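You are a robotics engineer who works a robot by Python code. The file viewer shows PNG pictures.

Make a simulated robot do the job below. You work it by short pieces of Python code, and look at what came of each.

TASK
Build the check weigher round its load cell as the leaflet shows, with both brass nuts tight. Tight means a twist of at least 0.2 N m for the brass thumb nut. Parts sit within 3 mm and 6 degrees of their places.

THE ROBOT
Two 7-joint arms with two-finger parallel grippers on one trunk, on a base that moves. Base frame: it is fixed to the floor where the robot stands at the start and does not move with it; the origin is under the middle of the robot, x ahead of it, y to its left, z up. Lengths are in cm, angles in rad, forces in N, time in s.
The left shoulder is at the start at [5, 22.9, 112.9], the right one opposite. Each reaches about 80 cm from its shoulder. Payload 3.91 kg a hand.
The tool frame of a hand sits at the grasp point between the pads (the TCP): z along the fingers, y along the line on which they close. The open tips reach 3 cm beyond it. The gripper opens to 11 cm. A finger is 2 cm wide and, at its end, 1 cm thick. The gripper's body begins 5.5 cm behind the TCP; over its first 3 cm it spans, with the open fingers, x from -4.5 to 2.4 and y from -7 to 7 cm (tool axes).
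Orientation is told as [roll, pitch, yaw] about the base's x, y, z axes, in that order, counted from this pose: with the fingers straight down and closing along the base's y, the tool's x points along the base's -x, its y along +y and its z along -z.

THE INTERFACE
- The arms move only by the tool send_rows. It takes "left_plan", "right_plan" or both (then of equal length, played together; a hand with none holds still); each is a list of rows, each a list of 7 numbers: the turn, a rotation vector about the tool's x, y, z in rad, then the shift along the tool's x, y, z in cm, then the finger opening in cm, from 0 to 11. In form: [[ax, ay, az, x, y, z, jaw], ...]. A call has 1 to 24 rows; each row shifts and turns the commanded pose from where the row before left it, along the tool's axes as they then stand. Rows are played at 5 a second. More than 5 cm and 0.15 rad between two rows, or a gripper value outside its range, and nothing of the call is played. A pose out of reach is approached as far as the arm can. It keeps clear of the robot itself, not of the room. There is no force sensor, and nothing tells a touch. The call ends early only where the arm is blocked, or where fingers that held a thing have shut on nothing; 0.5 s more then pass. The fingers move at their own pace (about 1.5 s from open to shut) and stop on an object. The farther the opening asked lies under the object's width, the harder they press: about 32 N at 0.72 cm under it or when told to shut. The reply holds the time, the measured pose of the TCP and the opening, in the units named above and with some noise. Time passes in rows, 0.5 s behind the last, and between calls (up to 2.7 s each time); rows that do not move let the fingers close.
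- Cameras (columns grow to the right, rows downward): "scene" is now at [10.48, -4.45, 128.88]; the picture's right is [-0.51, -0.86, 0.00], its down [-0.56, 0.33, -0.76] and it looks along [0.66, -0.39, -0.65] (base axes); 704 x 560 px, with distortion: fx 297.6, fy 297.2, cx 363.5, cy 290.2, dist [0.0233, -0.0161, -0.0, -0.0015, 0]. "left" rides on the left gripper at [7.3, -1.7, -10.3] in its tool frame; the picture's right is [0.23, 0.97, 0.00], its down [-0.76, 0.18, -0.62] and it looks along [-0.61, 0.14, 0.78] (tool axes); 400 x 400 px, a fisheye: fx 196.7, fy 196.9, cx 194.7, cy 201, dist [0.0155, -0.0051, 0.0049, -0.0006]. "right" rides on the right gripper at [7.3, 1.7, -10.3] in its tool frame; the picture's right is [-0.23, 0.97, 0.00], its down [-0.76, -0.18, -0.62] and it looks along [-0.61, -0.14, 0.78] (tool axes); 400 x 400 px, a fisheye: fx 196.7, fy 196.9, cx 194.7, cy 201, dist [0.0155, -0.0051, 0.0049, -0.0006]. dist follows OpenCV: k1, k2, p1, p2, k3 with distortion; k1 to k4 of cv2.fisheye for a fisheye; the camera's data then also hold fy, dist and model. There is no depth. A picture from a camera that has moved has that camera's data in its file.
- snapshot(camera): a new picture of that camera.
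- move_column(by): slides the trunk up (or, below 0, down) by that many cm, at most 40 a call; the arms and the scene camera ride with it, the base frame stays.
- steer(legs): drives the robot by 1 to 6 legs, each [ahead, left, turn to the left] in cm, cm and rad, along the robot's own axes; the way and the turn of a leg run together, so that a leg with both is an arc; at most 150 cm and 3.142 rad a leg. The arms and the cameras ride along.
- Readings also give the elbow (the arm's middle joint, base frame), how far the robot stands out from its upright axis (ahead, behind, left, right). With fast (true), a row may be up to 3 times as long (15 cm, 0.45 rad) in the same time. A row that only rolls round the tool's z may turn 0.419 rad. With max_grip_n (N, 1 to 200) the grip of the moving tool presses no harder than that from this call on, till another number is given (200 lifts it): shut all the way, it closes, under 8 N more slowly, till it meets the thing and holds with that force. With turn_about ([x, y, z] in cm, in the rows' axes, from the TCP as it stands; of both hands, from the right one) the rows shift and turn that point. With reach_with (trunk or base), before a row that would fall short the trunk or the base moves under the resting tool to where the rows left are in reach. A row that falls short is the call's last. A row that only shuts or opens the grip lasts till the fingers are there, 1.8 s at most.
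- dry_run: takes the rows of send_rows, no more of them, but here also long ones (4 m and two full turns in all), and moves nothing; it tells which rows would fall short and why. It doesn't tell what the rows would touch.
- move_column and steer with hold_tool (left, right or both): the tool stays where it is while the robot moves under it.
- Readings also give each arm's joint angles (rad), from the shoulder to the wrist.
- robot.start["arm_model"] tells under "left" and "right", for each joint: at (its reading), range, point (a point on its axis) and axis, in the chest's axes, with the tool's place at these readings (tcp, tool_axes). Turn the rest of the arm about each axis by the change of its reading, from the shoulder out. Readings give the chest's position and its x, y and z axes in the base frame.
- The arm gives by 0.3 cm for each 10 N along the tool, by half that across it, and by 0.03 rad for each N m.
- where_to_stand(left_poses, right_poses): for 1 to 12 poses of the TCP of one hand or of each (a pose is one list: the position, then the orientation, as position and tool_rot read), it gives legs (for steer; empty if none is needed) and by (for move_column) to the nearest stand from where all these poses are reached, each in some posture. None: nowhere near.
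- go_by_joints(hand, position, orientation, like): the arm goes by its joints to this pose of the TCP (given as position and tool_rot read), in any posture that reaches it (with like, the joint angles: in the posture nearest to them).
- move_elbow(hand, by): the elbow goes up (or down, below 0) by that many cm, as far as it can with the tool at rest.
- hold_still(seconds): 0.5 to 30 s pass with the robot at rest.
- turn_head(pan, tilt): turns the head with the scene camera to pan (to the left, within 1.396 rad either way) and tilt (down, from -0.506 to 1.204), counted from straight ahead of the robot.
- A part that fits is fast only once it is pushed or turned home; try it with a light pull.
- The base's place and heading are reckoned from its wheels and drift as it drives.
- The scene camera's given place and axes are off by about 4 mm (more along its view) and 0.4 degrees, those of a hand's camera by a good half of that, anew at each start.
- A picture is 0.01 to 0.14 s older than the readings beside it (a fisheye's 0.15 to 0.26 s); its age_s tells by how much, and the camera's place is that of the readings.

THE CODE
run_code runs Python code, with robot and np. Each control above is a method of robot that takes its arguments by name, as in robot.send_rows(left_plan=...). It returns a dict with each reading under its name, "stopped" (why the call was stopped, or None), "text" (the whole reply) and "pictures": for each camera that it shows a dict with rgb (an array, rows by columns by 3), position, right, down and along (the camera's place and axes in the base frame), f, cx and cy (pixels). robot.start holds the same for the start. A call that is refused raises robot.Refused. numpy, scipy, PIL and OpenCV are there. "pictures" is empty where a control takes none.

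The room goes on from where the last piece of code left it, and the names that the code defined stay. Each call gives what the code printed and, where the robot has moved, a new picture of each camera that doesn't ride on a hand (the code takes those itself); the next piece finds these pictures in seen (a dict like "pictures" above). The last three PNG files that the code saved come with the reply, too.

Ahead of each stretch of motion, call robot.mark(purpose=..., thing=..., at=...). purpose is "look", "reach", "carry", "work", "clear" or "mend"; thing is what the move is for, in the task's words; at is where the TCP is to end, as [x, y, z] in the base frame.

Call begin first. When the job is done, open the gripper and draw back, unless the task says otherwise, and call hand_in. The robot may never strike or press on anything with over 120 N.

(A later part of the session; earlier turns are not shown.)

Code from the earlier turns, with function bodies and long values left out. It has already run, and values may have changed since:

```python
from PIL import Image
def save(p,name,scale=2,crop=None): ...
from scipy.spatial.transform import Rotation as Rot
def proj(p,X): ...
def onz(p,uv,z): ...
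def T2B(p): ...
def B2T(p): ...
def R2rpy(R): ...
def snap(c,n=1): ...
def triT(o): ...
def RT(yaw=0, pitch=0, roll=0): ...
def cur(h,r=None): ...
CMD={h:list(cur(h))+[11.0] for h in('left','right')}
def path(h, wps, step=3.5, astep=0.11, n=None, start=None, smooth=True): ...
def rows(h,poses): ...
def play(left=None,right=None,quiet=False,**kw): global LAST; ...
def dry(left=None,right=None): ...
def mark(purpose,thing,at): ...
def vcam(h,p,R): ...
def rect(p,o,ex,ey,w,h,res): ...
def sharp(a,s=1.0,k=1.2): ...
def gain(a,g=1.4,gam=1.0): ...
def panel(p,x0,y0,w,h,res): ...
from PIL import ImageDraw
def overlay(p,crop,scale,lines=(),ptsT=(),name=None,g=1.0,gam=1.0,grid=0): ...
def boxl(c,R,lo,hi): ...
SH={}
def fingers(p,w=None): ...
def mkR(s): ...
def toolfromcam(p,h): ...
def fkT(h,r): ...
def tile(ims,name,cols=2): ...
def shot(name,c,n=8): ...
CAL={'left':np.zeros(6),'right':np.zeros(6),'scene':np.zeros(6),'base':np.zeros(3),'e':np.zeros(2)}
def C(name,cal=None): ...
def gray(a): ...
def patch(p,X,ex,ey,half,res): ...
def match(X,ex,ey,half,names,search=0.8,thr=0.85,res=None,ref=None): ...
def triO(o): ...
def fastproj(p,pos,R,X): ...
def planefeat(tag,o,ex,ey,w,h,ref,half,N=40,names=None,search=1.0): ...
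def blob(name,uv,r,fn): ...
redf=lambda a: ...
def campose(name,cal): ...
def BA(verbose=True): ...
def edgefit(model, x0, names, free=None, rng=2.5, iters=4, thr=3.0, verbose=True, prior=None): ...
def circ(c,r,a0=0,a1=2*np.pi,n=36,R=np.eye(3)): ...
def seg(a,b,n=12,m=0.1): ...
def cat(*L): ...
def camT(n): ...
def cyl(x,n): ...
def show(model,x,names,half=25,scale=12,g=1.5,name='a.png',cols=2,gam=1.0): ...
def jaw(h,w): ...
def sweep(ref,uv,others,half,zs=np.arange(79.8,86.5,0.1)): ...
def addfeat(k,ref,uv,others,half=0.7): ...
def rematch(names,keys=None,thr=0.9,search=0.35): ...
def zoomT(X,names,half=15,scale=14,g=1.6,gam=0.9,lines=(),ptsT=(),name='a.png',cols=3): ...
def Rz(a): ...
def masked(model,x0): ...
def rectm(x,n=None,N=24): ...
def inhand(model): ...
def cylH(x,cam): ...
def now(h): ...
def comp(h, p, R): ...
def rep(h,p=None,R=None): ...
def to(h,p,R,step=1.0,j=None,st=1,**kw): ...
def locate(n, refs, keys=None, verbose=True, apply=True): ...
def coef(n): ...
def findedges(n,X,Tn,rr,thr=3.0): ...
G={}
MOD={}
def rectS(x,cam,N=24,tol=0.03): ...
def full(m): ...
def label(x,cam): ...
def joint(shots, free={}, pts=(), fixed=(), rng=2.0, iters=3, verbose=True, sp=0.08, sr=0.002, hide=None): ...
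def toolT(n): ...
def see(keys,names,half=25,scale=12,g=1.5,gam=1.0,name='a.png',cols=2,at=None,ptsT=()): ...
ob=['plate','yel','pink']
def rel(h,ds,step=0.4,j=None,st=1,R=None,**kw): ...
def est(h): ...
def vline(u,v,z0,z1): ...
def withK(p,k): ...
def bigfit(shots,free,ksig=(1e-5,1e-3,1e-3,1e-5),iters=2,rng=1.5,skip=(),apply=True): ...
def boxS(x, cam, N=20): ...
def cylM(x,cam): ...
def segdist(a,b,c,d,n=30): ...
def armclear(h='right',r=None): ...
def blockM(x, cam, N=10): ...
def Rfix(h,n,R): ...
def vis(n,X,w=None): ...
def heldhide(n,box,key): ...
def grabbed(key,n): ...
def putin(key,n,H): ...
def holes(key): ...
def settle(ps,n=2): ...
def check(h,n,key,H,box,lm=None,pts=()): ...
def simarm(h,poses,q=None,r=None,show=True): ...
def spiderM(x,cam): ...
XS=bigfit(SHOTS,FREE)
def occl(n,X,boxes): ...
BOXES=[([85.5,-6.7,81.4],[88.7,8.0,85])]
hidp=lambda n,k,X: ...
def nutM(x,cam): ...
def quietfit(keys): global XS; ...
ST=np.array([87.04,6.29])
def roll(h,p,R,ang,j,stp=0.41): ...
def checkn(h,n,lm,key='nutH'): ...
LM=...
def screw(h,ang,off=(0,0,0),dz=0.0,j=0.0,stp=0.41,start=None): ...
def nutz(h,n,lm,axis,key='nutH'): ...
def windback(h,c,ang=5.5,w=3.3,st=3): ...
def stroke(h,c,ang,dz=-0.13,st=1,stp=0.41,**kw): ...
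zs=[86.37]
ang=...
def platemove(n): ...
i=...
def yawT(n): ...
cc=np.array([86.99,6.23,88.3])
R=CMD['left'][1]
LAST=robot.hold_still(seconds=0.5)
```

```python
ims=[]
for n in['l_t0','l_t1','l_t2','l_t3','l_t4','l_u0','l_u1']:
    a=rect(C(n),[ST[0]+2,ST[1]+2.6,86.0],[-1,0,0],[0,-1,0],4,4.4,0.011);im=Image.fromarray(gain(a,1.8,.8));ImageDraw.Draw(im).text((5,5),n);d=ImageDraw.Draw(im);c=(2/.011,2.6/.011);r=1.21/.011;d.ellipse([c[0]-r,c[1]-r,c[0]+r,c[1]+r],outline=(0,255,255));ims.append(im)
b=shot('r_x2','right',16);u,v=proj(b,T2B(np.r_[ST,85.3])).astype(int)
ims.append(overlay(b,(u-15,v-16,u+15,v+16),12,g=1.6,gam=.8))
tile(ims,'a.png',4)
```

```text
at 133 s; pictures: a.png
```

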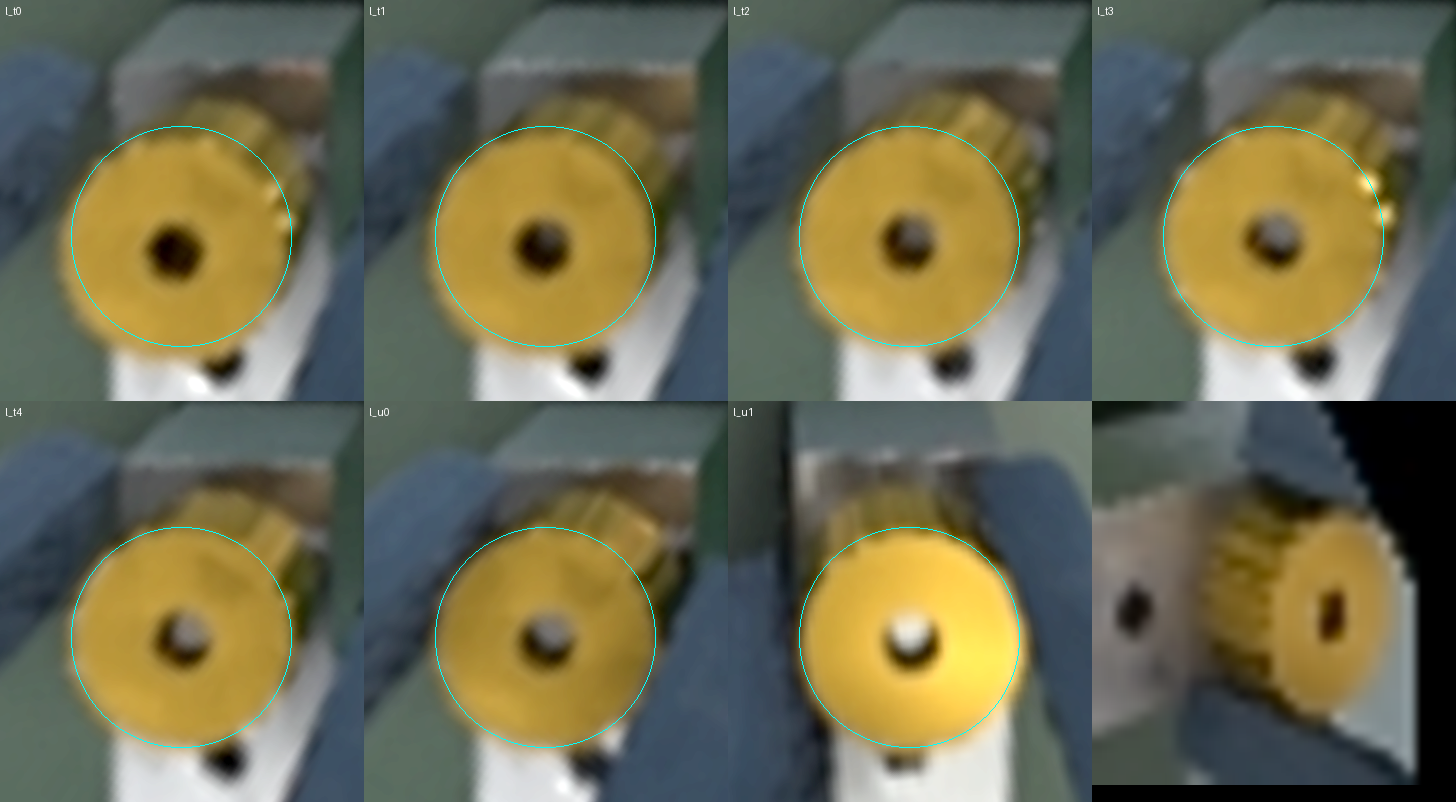

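```python
R=CMD['left'][1];p=CMD['left'][0]
play(left=[(p,R,0.0)]*2+screw('left',-0.5,stp=0.1),quiet=True,max_grip_n=32);print(LAST['stopped'],LAST['left_width'],LAST['left_joint angles'],Rot.from_matrix(now('left')[1]@CMD['left'][1].T).as_rotvec().tolist())
LAST=robot.hold_still(seconds=0.5)
nutz('left','l_u2',LM,ST);d=platemove('l_u2')
play(left=settle(jaw('left',4.0),3),quiet=True);print(LAST['left_joint angles'],Rot.from_matrix(now('left')[1]@CMD['left'][1].T).as_rotvec().tolist())
nutz('left','l_u3',LM,ST);d=platemove('l_u3');print('spring back',yawT('l_u3')-yawT('l_u2'))
see(['nutH']+LM,['l_u2','l_u3'],110,3.2,g=1.5,at=np.r_[ST,86])
```

```text
None 2.32 [1.571, 0.274, -2.131, 1.211, -1.349, 1.056, 1.599] [0.002878104006544244, 0.00751473401162879, 0.012162628202949359]
l_u2 tool [87.06  6.31 88.02] tool-cmd [ 0.07  0.08 -0.28] dyaw 0.0084 nut top [87.071, 6.266, 86.04] w 2.32 q7 1.595 t 135.0
  plate shift [0.02, 0.003, 0.003]
[1.576, 0.279, -2.133, 1.225, -1.358, 1.047, 1.597] [-0.00021665411762076292, -0.002345924034066619, -0.001891684925911276]
l_u3 tool [87.06  6.33 88.16] tool-cmd [ 0.07  0.1  -0.14] dyaw -0.0042 nut top [87.046, 6.285, 86.071] w 4.02 q7 1.597 t 136.1
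  plate shift [0.008, 0.003, 0.002]
spring back -0.012609677759407578
at 136 s; pictures: scene, a.png
```

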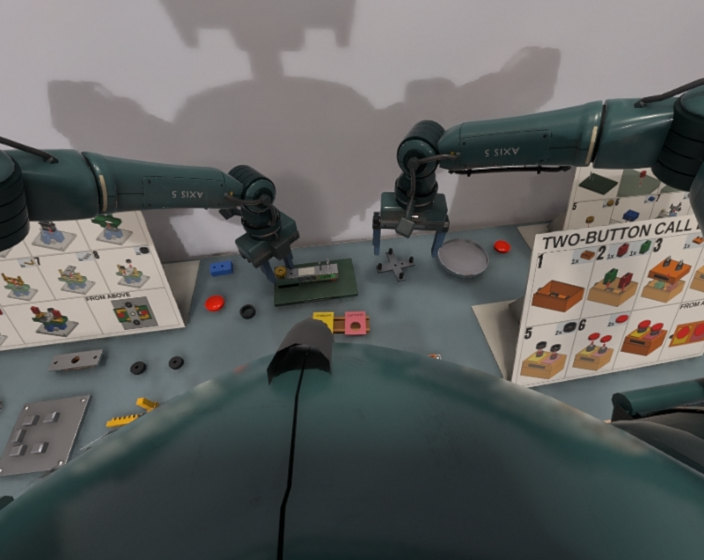

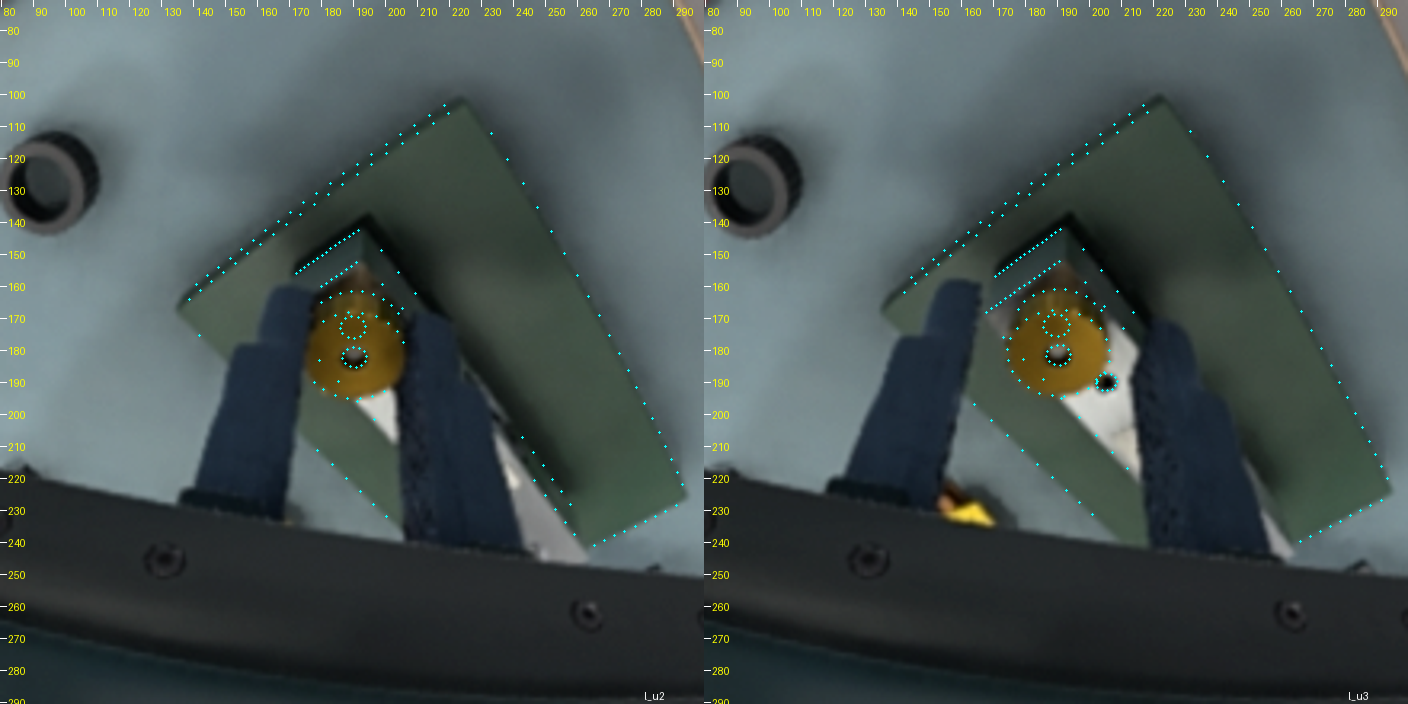

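```python
s=shot('s_10','scene');joint({'s_10':['pink','spider','plate']},hide=lambda n,k,X:hidp(n,k,X)|(X[:,1]>3),verbose=False)
for u in(100,101,102):
    m=match([u,-37.3,96.6],[0,-1,0],[0,0,-1],3.0,['s_1','l_00'],search=1.5,thr=.7,ref='s_1')
    if m: print('wall',triO(m))
m=match([101,-11,87.5],[0,-1,0],[0,0,-1],3.0,['s_1','l_00'],search=1.5,thr=.7,ref='s_1')
if m: print('wall',triO(m))
print('leaflet base back',B2T(onz(C('l_s2'),(298,238),80.1)),B2T(onz(C('l_n2'),(286,232.5),80.1)),'brace',B2T(onz(C('l_b1'),(44,140),80.1)),B2T(onz(C('l_b1'),(70,157),80.1)))
gp=np.array([XS[k] for k in XS if k.startswith('gri')]);A=np.c_[gp[:,1]-27.6,gp[:,2]-80,np.ones(len(gp))];co=np.linalg.lstsq(A,gp[:,0],rcond=None)[0];print('face u =',co)
def hand(Pp,R): return boxl(Pp,R,[-4.5,-7,-8.5],[2.4,7,-5.5])+boxl(Pp,R,[-2.4,-7,-11],[2.4,7,-8.5])
ims=[]
for sn,hn,crop in[('s_4','l_b1',(60,130,240,320)),('s_10','l_u3',(190,150,330,300)),('s_4','r_p1',(280,150,420,300))]:
    ims.append(overlay(C(sn),crop,640/(crop[3]-crop[1]),hand(*toolT(hn)),g=1.8))
tile(ims,'a.png',3)
```

```text
wall (array([101.65, -38.15,  95.35]), [array([-0.4,  0.3]), array([-0.3,  0.1])])
wall (array([101.61, -37.62,  96.16]), [array([-0.1,  0.1]), array([-0.1,  0. ])])
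wall (array([101.19, -36.98,  97.28]), [array([ 0.6, -0.5]), array([ 0.5, -0.2])])
wall (array([101.34, -10.91,  87.22]), [array([-0.5,  0. ]), array([-0.4, -0.1])])
leaflet base back [98.51 27.1  80.1 ] [98.36 27.44 80.1 ] brace [97.72 36.41 80.1 ] [90.1  36.64 80.1 ]
face u = [ 0.    0.58 78.91]
at 136 s; pictures: a.png
```

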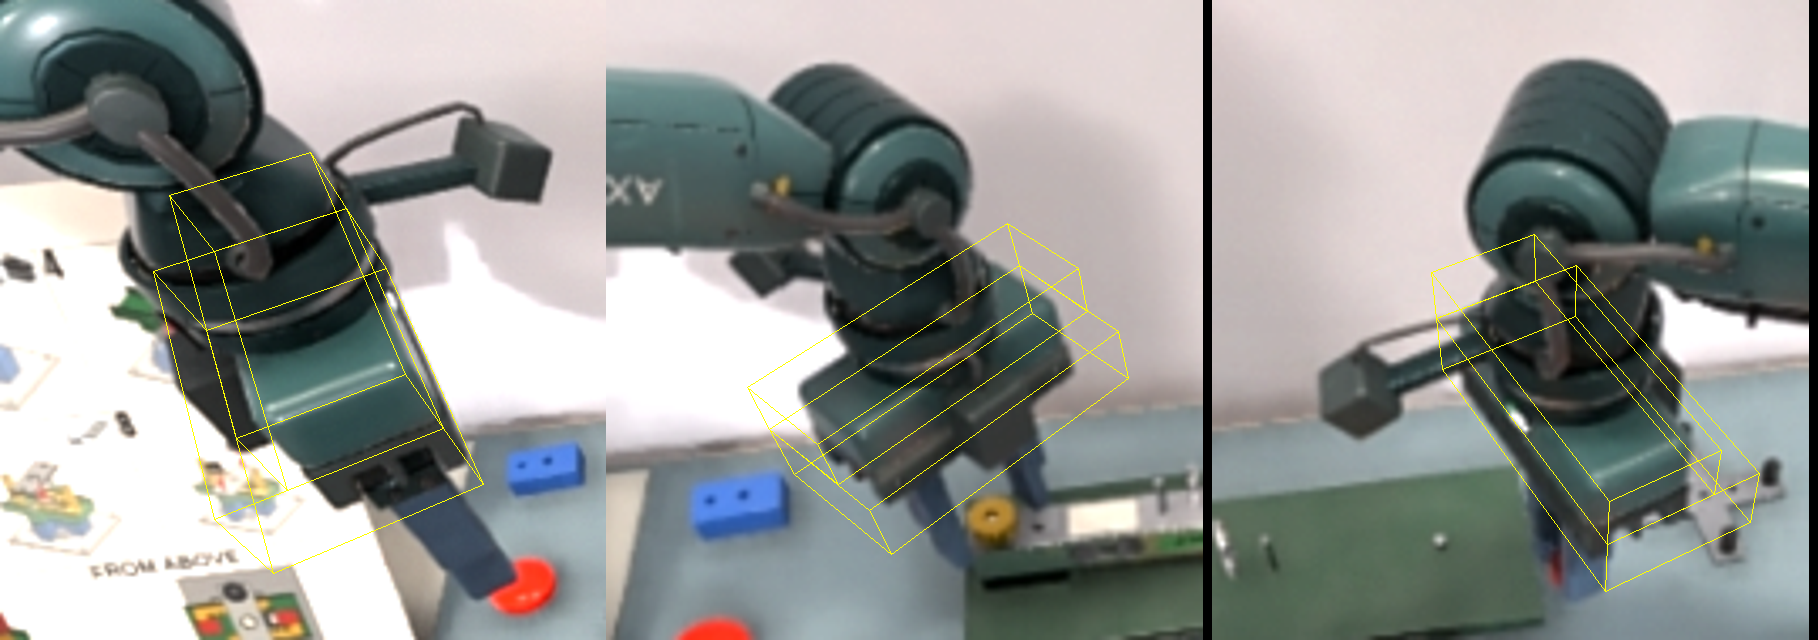

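```python
def ypath(h,wps,step=2.5,astep=0.38,y0=None):
    # vertical tool; wps: (pos, unwrapped yaw, jaw)
    p0,R,j0=CMD[h];P_=np.array([np.r_[p0,y0,j0]]+[np.r_[w[0],w[1],w[2]] for w in wps]);d=np.maximum(np.linalg.norm(np.diff(P_[:,:3],axis=0),axis=1)/step,abs(np.diff(P_[:,3]))/astep);s=np.r_[0,np.cumsum(d)]
    N=int(np.ceil(s[-1]));Q=np.array([np.interp(np.linspace(0,s[-1],N+1)[1:],s,P_[:,k]) for k in range(5)]).T
    return [(q[:3],R@Rz(-(q[3]-y0)),float(q[4])) for q in Q]
y0=R2rpy(CMD['left'][1])[2]%(2*np.pi);print(y0,R2rpy(CMD['left'][1]))
x=G['blue'];gb=np.r_[x[:2],83.5]
pl=ypath('left',[([87,6.4,91.5],y0-0.2,5),([87.3,8,92.3],2.2,6),([90.5,13,91.5],0.4,7.2),([94,18.5,88.5],0.1,7.2),(gb+[0,0,3],x[3],7.2)],y0=y0);print(len(pl));simarm('left',pl)
t=robot.dry_run(left_plan=rows('left',pl+[(gb,pl[-1][1],7.2)]))['text'];print(t)
if 'every row' in t:
    mark('reach','blue spacer',gb)
    play(left=settle(pl,3));est('left');print(armclear('left'));a=shot('l_v1','left')
    G['nutA']=G['nutH'].copy();MOD['nutA']=nutM
    joint({'l_v1':['plate','cell3','nutA','blue']},hide=hidp)
    Pp,R=toolT('l_v1');print(Pp,Pp-CMD['left'][0],R2rpy(R).tolist())
    see(['plate','cell3','nutA','blue'],['l_v1'],190,3,g=1.3,at=gb)
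```

```text
3.85 [ 0.    0.   -2.43]
15
q [ 1.39  0.39 -1.9   0.73 -1.38  1.18 -2.73] maxerr 0.0 min clear [27.9  5.5]
every row is in reach
Traceback (most recent call last):
  File "code83", line 13, in <module>
    play(left=settle(pl,3));est('left');print(armclear('left'));a=shot('l_v1','left')
    ~~~~^^^^^^^^^^^^^^^^^^^
  File "code9", line 31, in play
    r=robot.send_rows(**{h+'_plan':rows(h,x[i:i+24]) for h,x in pl.items()},**kw);LAST=r
Refused: row 2 steps farther than a row can; nothing moved
at 136 s; pictures: scene
```

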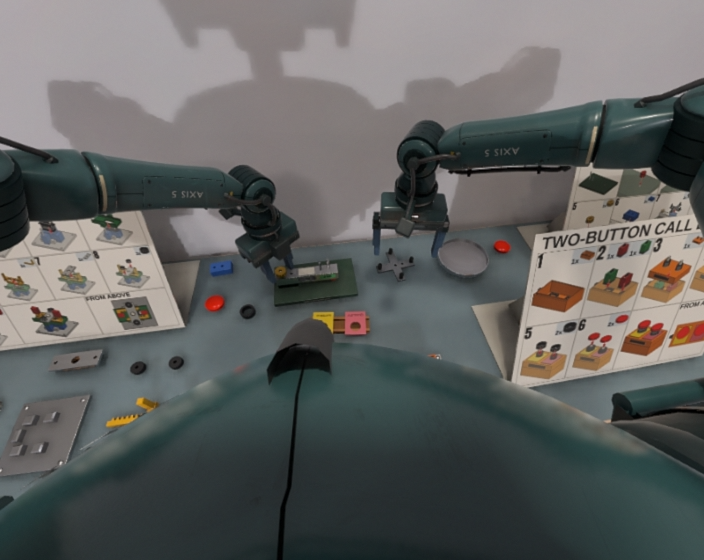

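```python
print(B2T(onz(C('s_4'),[(356.8,206),(366,180)],110.9)))
pl=ypath('left',[([87,6.4,91.5],y0-0.3,5),([87.3,9,92.3],2.2,6),([90,14,91],0.6,7.2),([93.8,18.8,88],0.2,7.2),(gb+[0,-0.1,2.8],x[3],7.2)],y0=y0,astep=.148);print(len(pl))
play(left=settle(pl,3));est('left');print(armclear('left'));a=shot('l_v1','left')
G['nutA']=G['nutH'].copy();MOD['nutA']=nutM
joint({'l_v1':['plate','cell3','nutA','blue']},hide=hidp)
Pp,R=toolT('l_v1');print(Pp,Pp-CMD['left'][0],R2rpy(R).tolist())
see(['plate','cell3','nutA','blue'],['l_v1'],190,3,g=1.3,at=gb)
```

```text
[[ 76.02  -9.75 110.9 ]
 [ 81.67 -11.94 110.9 ]]
26
left at [94.57 21.38 86.25] err [ 0.1  -0.08 -0.05] rerr [-0.005, 0.008, -0.003] w 7.07 elbow [ 67.43  28.18 116.5 ] q [1.363, 0.37, -1.88, 0.674, -1.382, 1.185, -2.754] chest [ 33.47  -4.21 122.97]
left cam [94.59 21.5  86.18] tcp [94.57 21.38 86.25] fk [94.5  21.53 86.19] cmd [94.47 21.46 86.3 ] mean-cmd [ 0.09  0.01 -0.09] rerr [-0.0019, 0.0058, -0.0032] w 7.07
[np.float64(27.8), np.float64(5.5)]
{'l_v1/plate': (35, 0.1), 'l_v1/cell3': (8, 0.1), 'l_v1/blue': (74, 0.11)}
{'l_v1': [0.01, -0.0, 0.05]}
[94.58 21.46 86.2 ] [ 0.11 -0.   -0.1 ] [-0.004960727529696632, 0.00860512099950772, 0.08575938494227402]
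at 142 s; pictures: scene, a.png
```

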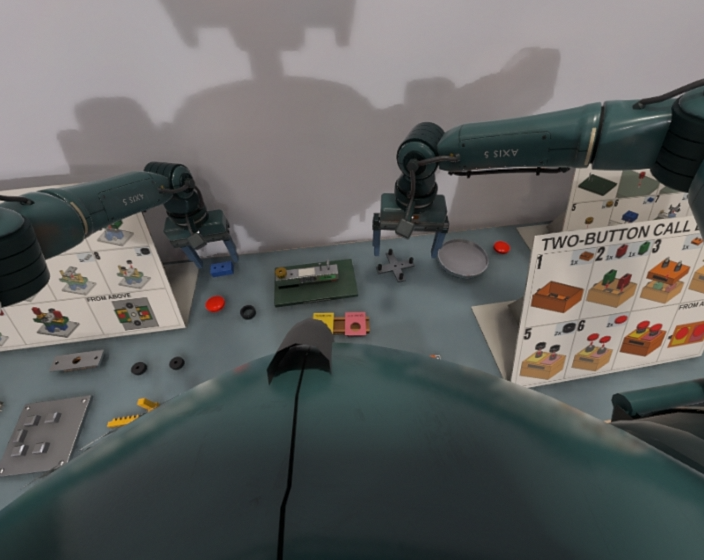

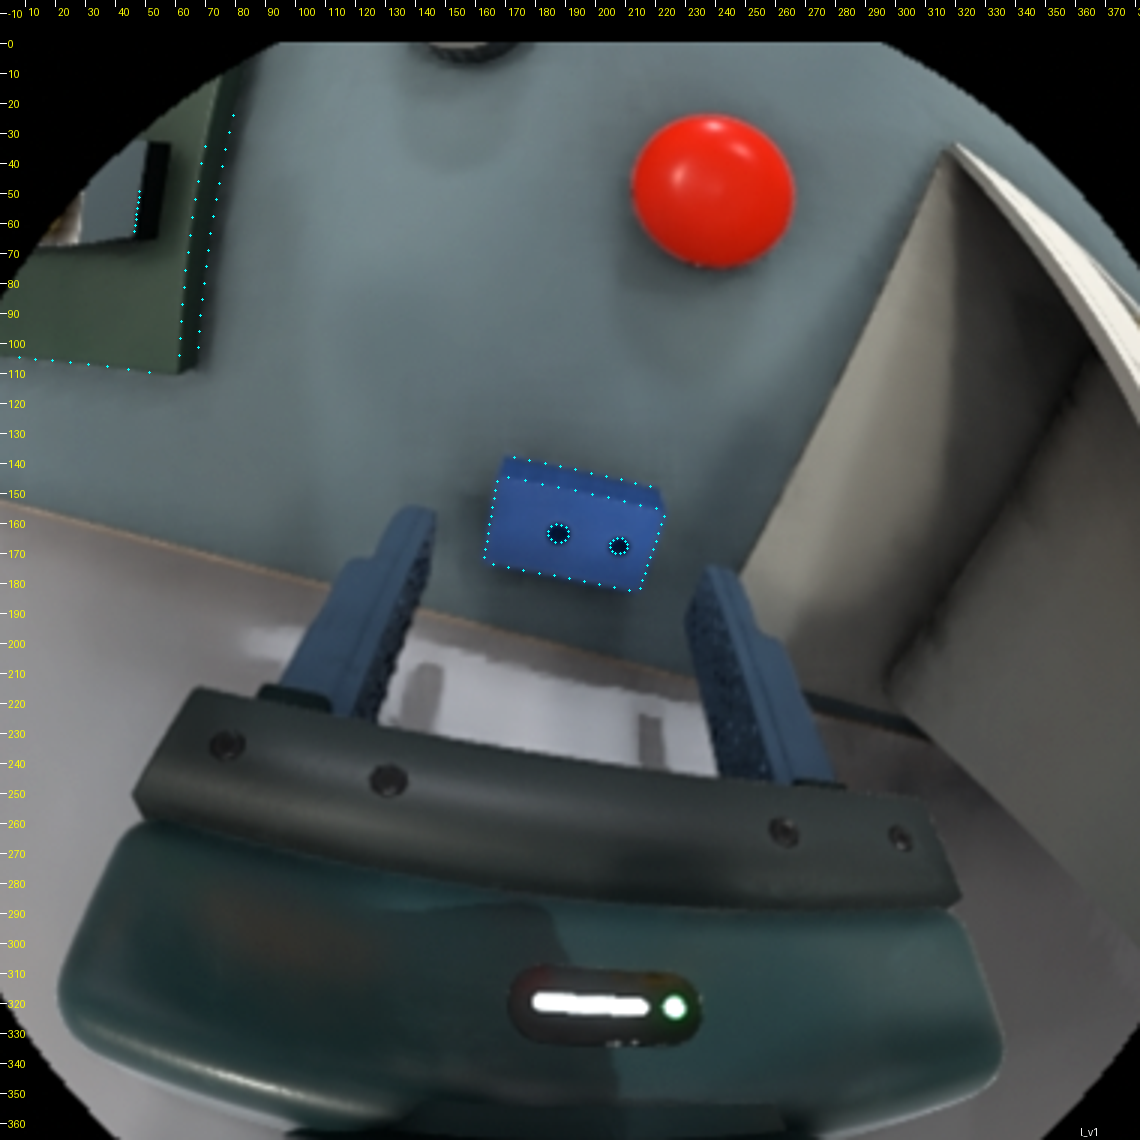

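```python
g=CMD['left'][0]+gb-Pp;Rg=Rfix('left','l_v1',RT(x[3]))
play(left=path('left',[(g,Rg,6.2)],step=1.0)+[(g,Rg,0.0)]*2,max_grip_n=25);est('left')
a=shot('l_v2','left');MOD['blue2']=blockM;G['blue2']=G['blue'].copy()
joint({'l_v2':['plate','blue2']},{'blue2':[0,1,3,7,9]},hide=hidp);HV=grabbed('blue2','l_v2');print(toolT('l_v2')[0],R2rpy(toolT('l_v2')[1]).tolist(),HV)
b=shot('r_x2','right',12);s=shot('s_11','scene')
joint({'r_x2':ob+['spider','cell3'],'s_11':['plate','pink','spider','cell3']},{'cell3':[0,1,2,3]},hide=lambda n,k,X:hidp(n,k,X)|((k=='cell3')&(X[:,1]>4.7)))
ims=[]
cs_=[[87.08,-4.3,84.75],[87.08,-4.3,87.8],[87.07,-2.5,84.75],[87.07,-2.5,86.9]]
for n,X in[('r_x2',[87,-3.5,86]),('l_n1c',[87,-3,85.5]),('s_11',[87,-3.5,86])]:
    c=C(n);u,v=proj(c,T2B(X)).round().astype(int);im=overlay(c,(u-18,v-16,u+18,v+16),14,ptsT=cs_,g=1.2,grid=5);ims.append(im)
tile(ims,'a.png',3);see(['blue2'],['l_v2'],45,7,name='b.png')
```

```text
left at [94.44 21.45 83.47] err [ 0.08 -0.11 -0.13] rerr [-0.003, 0.003, 0.001] w 4.75 elbow [ 67.2   26.8  114.71] q [1.306, 0.332, -1.878, 0.597, -1.388, 1.141, -2.78] chest [ 33.47  -4.21 122.97]
left cam [94.49 21.51 83.25] tcp [94.44 21.45 83.47] fk [94.37 21.6  83.47] cmd [94.36 21.56 83.6 ] mean-cmd [ 0.08 -0.04 -0.2 ] rerr [-0.0046, 0.0051, 0.0011] w 4.75
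{'l_v2/plate': (20, 0.11), 'l_v2/blue2': (55, 0.11)}
blue2 [94.487, 21.507, 81.479, 0.082, 1.424, 2.41, 1.64, 1.407, 0.26, -0.396, 0.3]
{'l_v2': [0.01, -0.02, 0.12]}
[94.5  21.49 83.37] [0.0007292050195252114, -0.002964924043487027, 0.09266769967202458] (array([0.02, 0.02, 1.89]), np.float64(-0.010360629577062075))
{'r_x2/plate': (36, 0.13), 'r_x2/yel': (26, 0.09), 'r_x2/pink': (60, 0.13), 'r_x2/spider': (39, 0.24), 'r_x2/cell3': (76, 0.12), 's_11/plate': (90, 0.19), 's_11/pink': (56, 0.18), 's_11/spider': (41, 0.13), 's_11/cell3': (66, 0.1)}
cell3 [87.046, 0.718, 84.749, -3.136, 1.31, 7.009, 2.1, -3.409, 0.285, -5.623, 0.323]
{'r_x2': [0.07, -0.02, 0.11], 's_11': [0.02, 0.0, 0.01]}
at 145 s; pictures: scene, a.png, b.png
```

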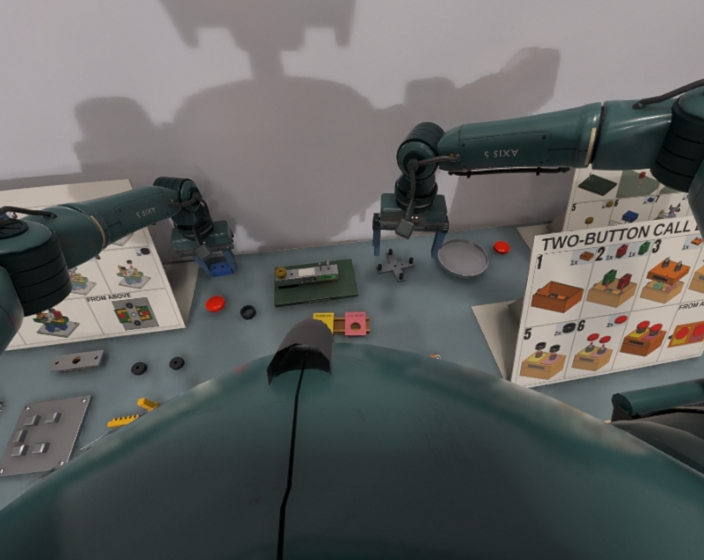

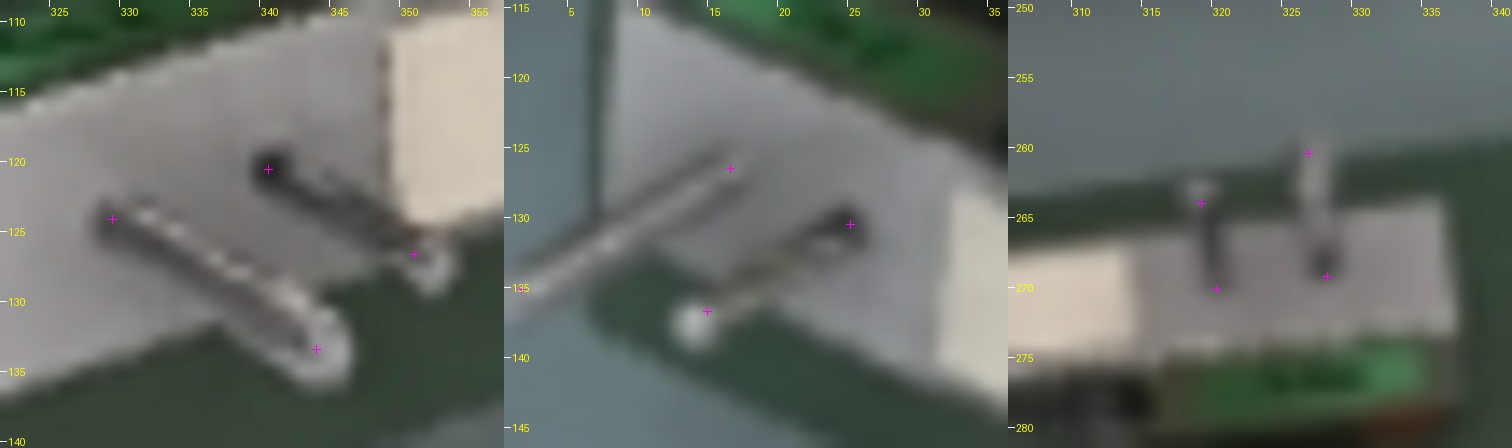

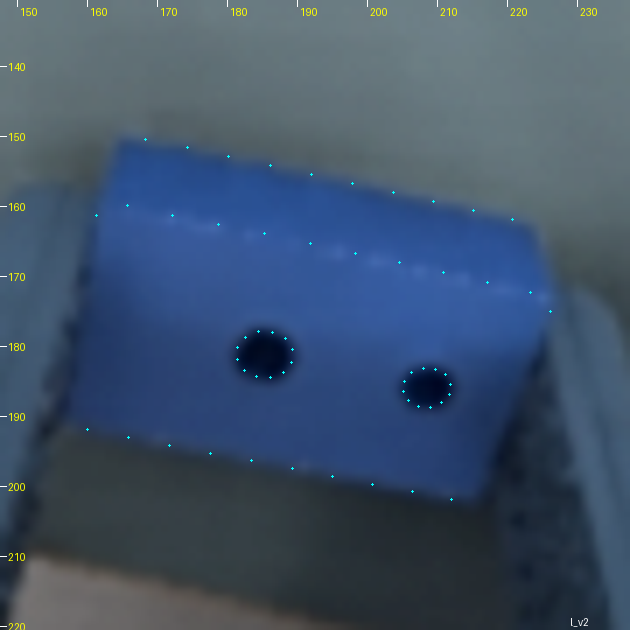

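```python
Rv=Rz(0.006-HV[1]-R2rpy(toolT('l_v2')[1])[2])@Rg
pl=path('left',[(g+[-0.1,-0.4,3],Rg),([93,17,89.5],Rg),([89.5,9,93],Rv),([87.3,2.5,93.3],Rv)],step=2.8)
t=robot.dry_run(left_plan=rows('left',pl+[(np.array([87.05,-3.9,92.5]),Rv,0),(np.array([87.05,-3.9,88.2]),Rv,0)]))['text'];print(t)
if 'every row' in t:
    mark('carry','blue spacer',[87.07,-3.9,88.3])
    play(left=settle(pl,3));a=shot('l_v3','left')
    LM=ob+['cell3','nutA','spider']
    hidc=lambda n,k,X:hidp(n,k,X)|((k=='cell3')&occl(n,X,[([85.8,5,84.7],[88.3,7.55,86.1])]))
    joint({'l_v3':LM},hide=lambda n,k,X:hidc(n,k,X)|heldhide(n,[192,176,38,28],'')(n,k,X))
    c=C('l_v3');u,v=proj(c,T2B([87,-3.5,86])).round().astype(int);overlay(c,(u-30,v-26,u+30,v+26),15,ptsT=cs_,g=1.2,grid=5,name='a.png')
```

```text
every row is in reach
left at [87.36  2.54 93.24] err [ 0.06  0.04 -0.06] rerr [-0.004, 0.007, 0.002] w 4.75 elbow [ 68.89  24.89 121.46] q [1.557, 0.257, -1.918, 1.216, -1.461, 1.237, -2.175] chest [ 33.47  -4.23 122.97]
{'l_v3/plate': (36, 0.1), 'l_v3/yel': (54, 0.1), 'l_v3/pink': (31, 0.11), 'l_v3/cell3': (60, 0.29), 'l_v3/nutA': (18, 0.19), 'l_v3/spider': (47, 0.22)}
{'l_v3': [0.15, -0.01, 0.26]}
at 147 s; pictures: scene, a.png
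```

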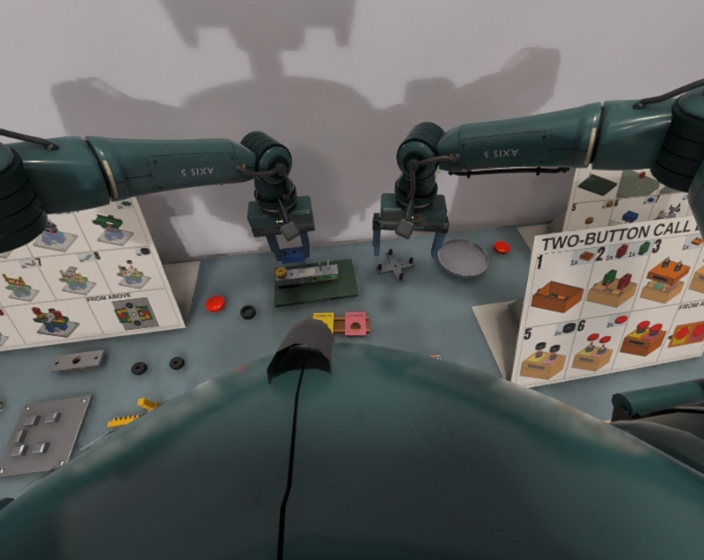

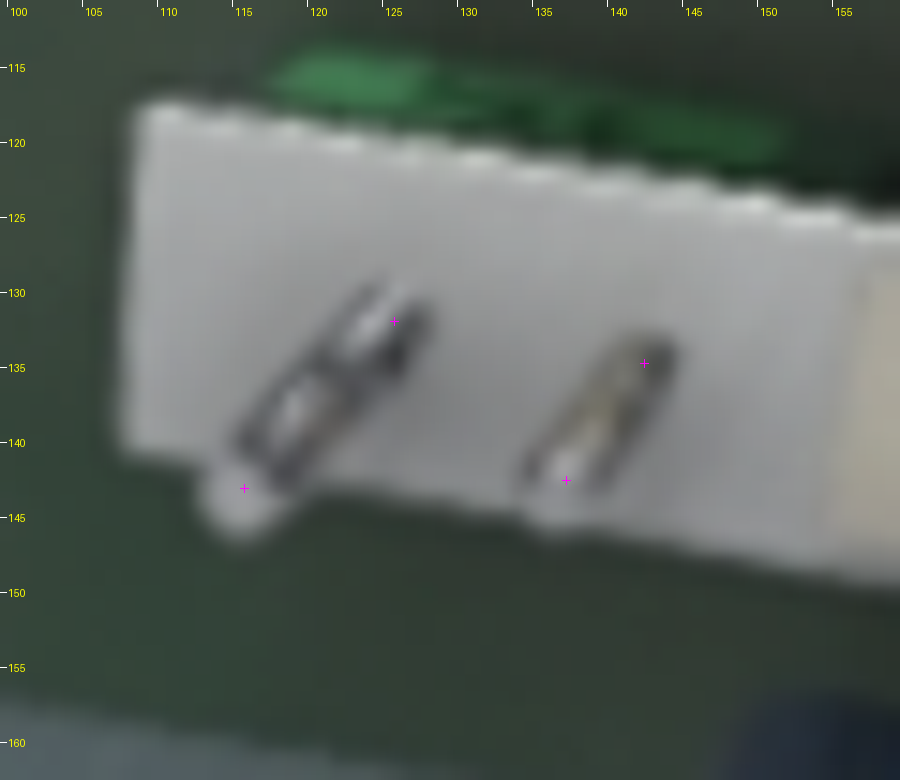

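```python
S2T,e=triO({'l_v3':(115.4,143.9),'r_x2':(344.3,133.8),'s_11':(326.9,260.3)});print(S2T,e)
P2T,e=triO({'l_v3':(136.7,143.5),'r_x2':(352,127.5),'s_11':(319,263.2),'l_n1c':(14,137.6)});print(P2T,e)
S2=np.array([87.08,-4.29]);P2=np.array([87.07,-2.49])
def check(h,n,key,H,box,lm=None,pts=()):
    shot(n,h);joint({n:lm or LM},hide=lambda m,k,X:heldhide(n,box,key)(m,k,X)|hidc(m,k,X),verbose=False,pts=pts)
    putin(key,n,H);joint({n:[key]},{key:[0,1,3]},fixed=[n],verbose=False)
    Pp,R=toolT(n);print(n,'tool',Pp,np.round(R2rpy(R),3).tolist(),'tool-cmd',Pp-CMD[h][0],'holes',holes(key),'inhand',grabbed(key,n))
tv=np.array([87.08+0.02-0.08,-4.29+0.40-0.02,92.3])
play(left=settle(path('left',[(tv,Rfix('left','l_v3',RT(0.016)))],step=1.8),3),quiet=True);est('left')
BB=[192,176,38,28]
check('left','l_v4','blue2',HV,BB)
b=shot('r_x3','right');CAL['@r_x3']=CAL['@r_x2']
see(['blue2','cell3'],['l_v4','r_x3'],45,8,g=1.4,at=[87,-3.9,88],ptsT=cs_)
```

```text
[87.12 -4.3  87.84] [array([ 0.3, -0.3]), array([0. , 0.1]), array([ 0.1, -0.1])]
[87.11 -2.5  87.11] [array([-0. ,  0.2]), array([0.2, 0.1]), array([0.1, 0.1]), array([0., 0.])]
left cam [87.06 -3.73 92.08] tcp [87.02 -3.76 92.17] fk [86.95 -3.77 92.33] cmd [87.02 -3.91 92.3 ] mean-cmd [-0.01  0.16 -0.1 ] rerr [-0.0022, -0.004, -0.0055] w 4.75
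l_v4 tool [87.04 -3.79 92.21] [0.002, -0.01, 0.01] tool-cmd [ 0.02  0.12 -0.09] holes [array([87.05, -2.36, 90.32]), array([87.05, -4.16, 90.32])] inhand (array([0.01, 0.02, 1.89]), np.float64(-0.008929870217077333))
at 149 s; pictures: scene, a.png
```

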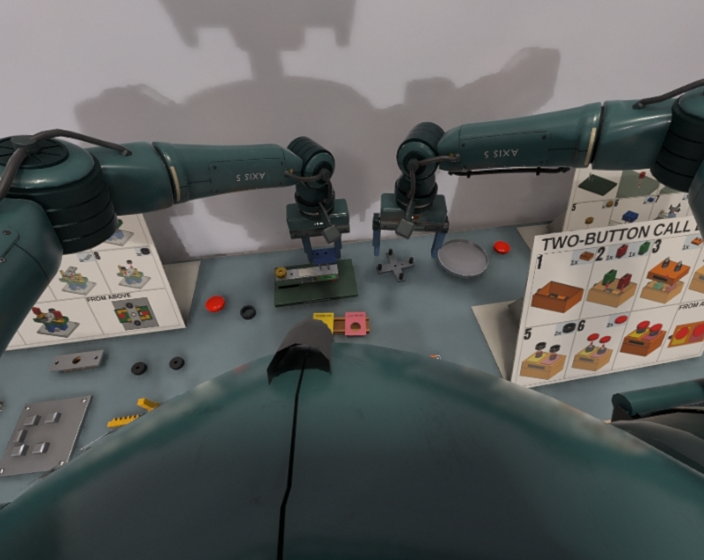

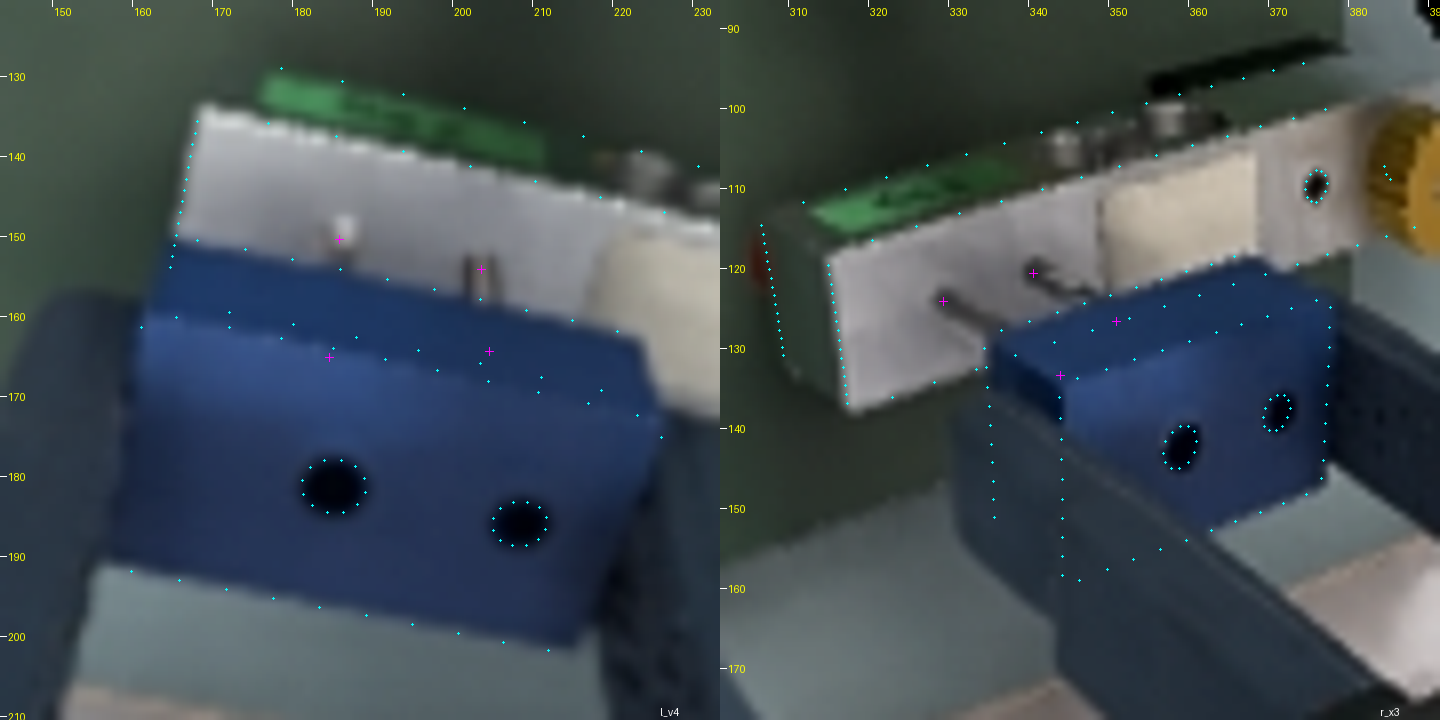

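```python
Rv=Rot.from_euler('y',0.005).as_matrix()@Rz(0.004)@CMD['left'][1]
rel('left',[[0.04,-0.14,-0.45],[0,0,-0.85]],step=0.3,st=2,R=Rv)
check('left','l_v5','blue2',HV,BB)
if toolT('l_v5')[0][2]-CMD['left'][0][2]<0.05:
    rel('left',[[0,0,-0.9]],step=0.3,st=2)
    check('left','l_v6','blue2',HV,BB)
    if toolT('l_v6')[0][2]-CMD['left'][0][2]<0.05:
        rel('left',[[0,0,-1.85]],step=0.45,st=2)
        check('left','l_v7','blue2',HV,BB)
n=[k for k in('l_v5','l_v6','l_v7') if k in SH][-1];b=shot('r_x3','right')
see(['blue2'],[n,'r_x3'],45,8,g=1.4,at=[87,-3.9,86.5])
```

```text
left cam [87.24 -3.89 90.85] tcp [87.01 -3.92 90.91] fk [87.08 -3.78 90.93] cmd [87.06 -4.05 91.  ] mean-cmd [ 0.05  0.19 -0.1 ] rerr [-0.0019, 0.0011, 0.0008] w 4.75
l_v5 tool [87.14 -3.96 90.86] [0.004, -0.001, 0.018] tool-cmd [ 0.08  0.09 -0.14] holes [array([87.12, -2.53, 88.97]), array([87.13, -4.33, 88.97])] inhand (array([0.01, 0.02, 1.89]), np.float64(-0.010797295303804045))
left cam [87.03 -3.97 89.71] tcp [87.16 -4.   89.81] fk [87.06 -3.87 89.97] cmd [87.06 -4.05 90.1 ] mean-cmd [ 0.02  0.1  -0.27] rerr [-0.0019, 0.0032, 0.0016] w 4.75
l_v6 tool [87.14 -3.98 89.91] [0.004, -0.0, 0.018] tool-cmd [ 0.08  0.07 -0.19] holes [array([87.12, -2.54, 88.01]), array([87.13, -4.35, 88.01])] inhand (array([0.01, 0.02, 1.89]), np.float64(-0.011912960180837135))
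left cam [87.13 -3.96 88.2 ] tcp [87.06 -4.   88.29] fk [87.03 -3.93 88.43] cmd [87.06 -4.05 88.25] mean-cmd [0.01 0.09 0.06] rerr [-0.0032, 0.0011, 0.0003] w 4.75
l_v7 tool [87.13 -3.98 88.3 ] [0.003, -0.002, 0.018] tool-cmd [0.07 0.07 0.05] holes [array([87.12, -2.54, 86.4 ]), array([87.17, -4.34, 86.4 ])] inhand (array([-0.02,  0.03,  1.89]), np.float64(0.008449549439443392))
at 153 s; pictures: scene, a.png
```

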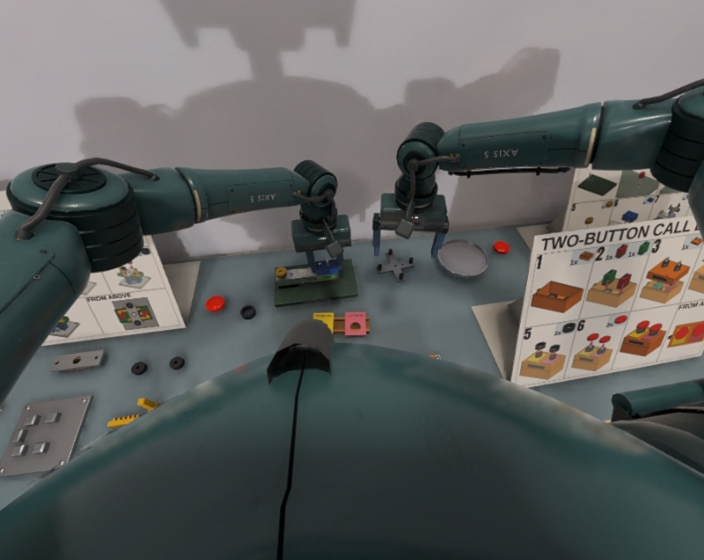

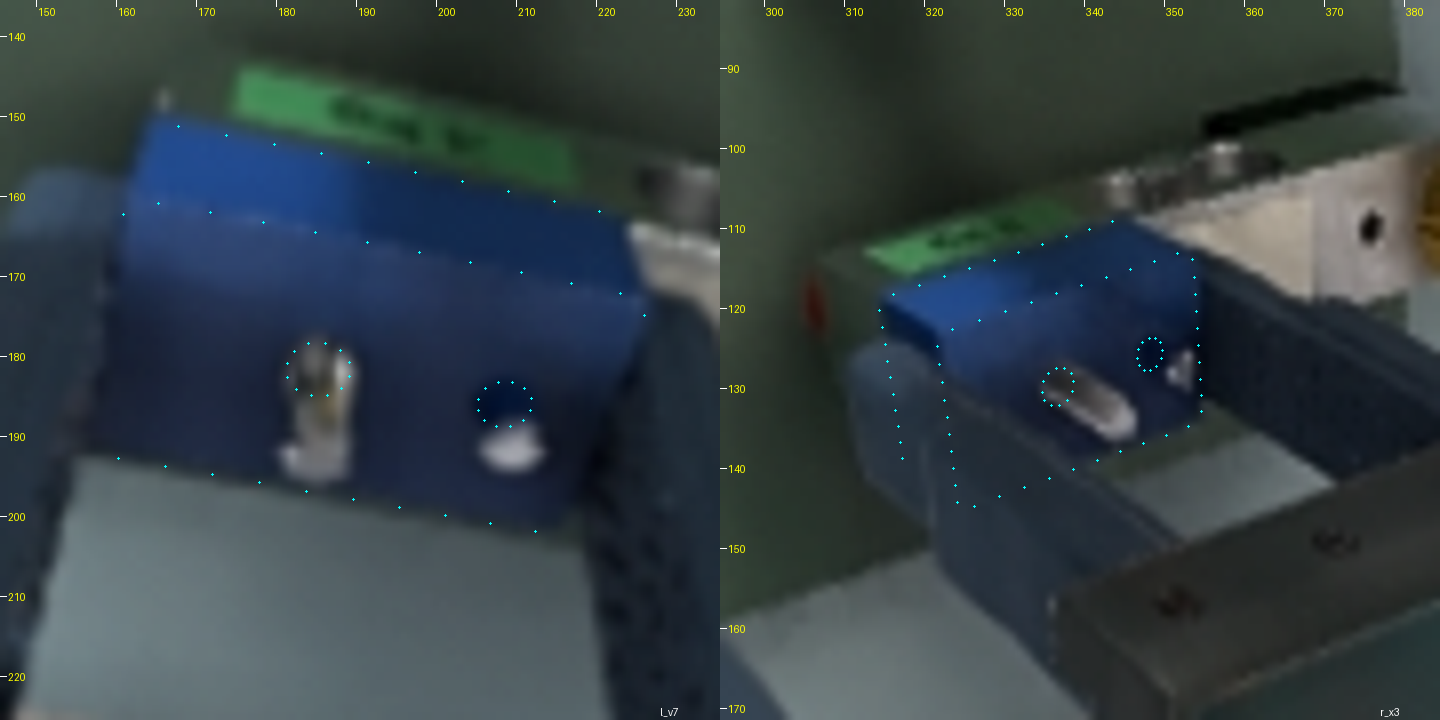

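```python
mark('clear','blue spacer',[76,11,95])
p0=CMD['left'][0]+[0,0,0.15];Rr=CMD['left'][1]
ps=[(CMD['left'][0],Rr,6.3)]+path('left',[(p0+[0,0,4.3],Rr,6.3),([84,1,95],RT(0.1),5.5),([76,11,95],RT(0.35),4.6)],step=2.8,start=(CMD['left'][0],Rr,6.3))
play(left=settle(ps,3),quiet=True);a=shot('l_w1','left');b=shot('r_x4','right');s=shot('s_12','scene')
G['blue3']=G['blue2'].copy();MOD['blue3']=blockM
BLUEBOX=([85.6,-6.4,84.7],[88.6,-1.45,86.45])
hidc=lambda n,k,X:(occl(n,X,BOXES+[BLUEBOX]) if k in ob else np.zeros(len(X),bool))|((k=='cell3')&occl(n,X,[([85.8,5,84.7],[88.3,7.55,86.1]),BLUEBOX]))
MOD['blue3']=lambda x,cam:boxS(x,cam,10)
joint({'l_w1':LM+['blue3'],'r_x4':LM+['blue3'],'s_12':['plate','pink','cell3','spider','blue3']},{'blue3':[0,1,2,3]},hide=hidc)
def postM(x,cam):
    # posts of the spider: x = spider params + [.., R, h, r]
    out=[]
    for k in range(4):
        c=x[:3]+Rz(x[3]+k*np.pi/2)@[x[10],0,0];d=cam-c;a=np.arctan2(d[1],d[0])
        out+=[circ(c,x[12],a-1.3,a+1.3,7),circ(c+[0,0,x[11]],x[12],a+np.pi-1.3,a+np.pi+1.3,7)]
    return cat(*out)
MOD['posts']=postM;G['posts']=np.r_[G['spider'][:10],4.0,1.5,0.5]
nm=['r_c1','r_c2','r_c3','r_x4']
joint({n:['posts'] for n in nm},{'posts':[10,11,12]},fixed=nm,rng=3)
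see(['posts'],nm,45,6);save(a,'b.png',2)
```

```text
{'l_w1/plate': (70, 0.12), 'l_w1/yel': (60, 0.1), 'l_w1/pink': (56, 0.1), 'l_w1/cell3': (44, 0.31), 'l_w1/nutA': (29, 0.28), 'l_w1/spider': (2, 0.33), 'l_w1/blue3': (58, 0.16), 'r_x4/plate': (36, 0.14), 'r_x4/yel': (26, 0.06), 'r_x4/pink': (60, 0.15), 'r_x4/cell3': (49, 0.1), 'r_x4/nutA': (9, 0.12), 'r_x4/spider': (44, 0.25), 'r_x4/blue3': (52, 0.18), 's_12/plate': (83, 0.16), 's_12/pink': (56, 0.15), 's_12/cell3': (47, 0.2), 's_12/spider': (40, 0.16), 's_12/blue3': (46, 0.17)}
blue3 [87.064, -3.958, 86.504, 0.014, 1.424, 2.41, 1.64, 1.407, 0.26, -0.396, 0.3]
{'l_w1': [-0.0, -0.04, 0.0], 'r_x4': [0.08, -0.03, 0.1], 's_12': [0.0, 0.01, -0.0]}
{'r_c1/posts': (56, 0.1), 'r_c2/posts': (56, 0.2), 'r_c3/posts': (52, 0.2), 'r_x4/posts': (56, 0.15)}
posts [89.454, -20.797, 80.294, 0.116, 4.806, 1.079, 0.4, -1.79, 0.294, 0.259, 4.11, 1.582, 0.46]
{}
at 156 s; pictures: scene, a.png, b.png
```

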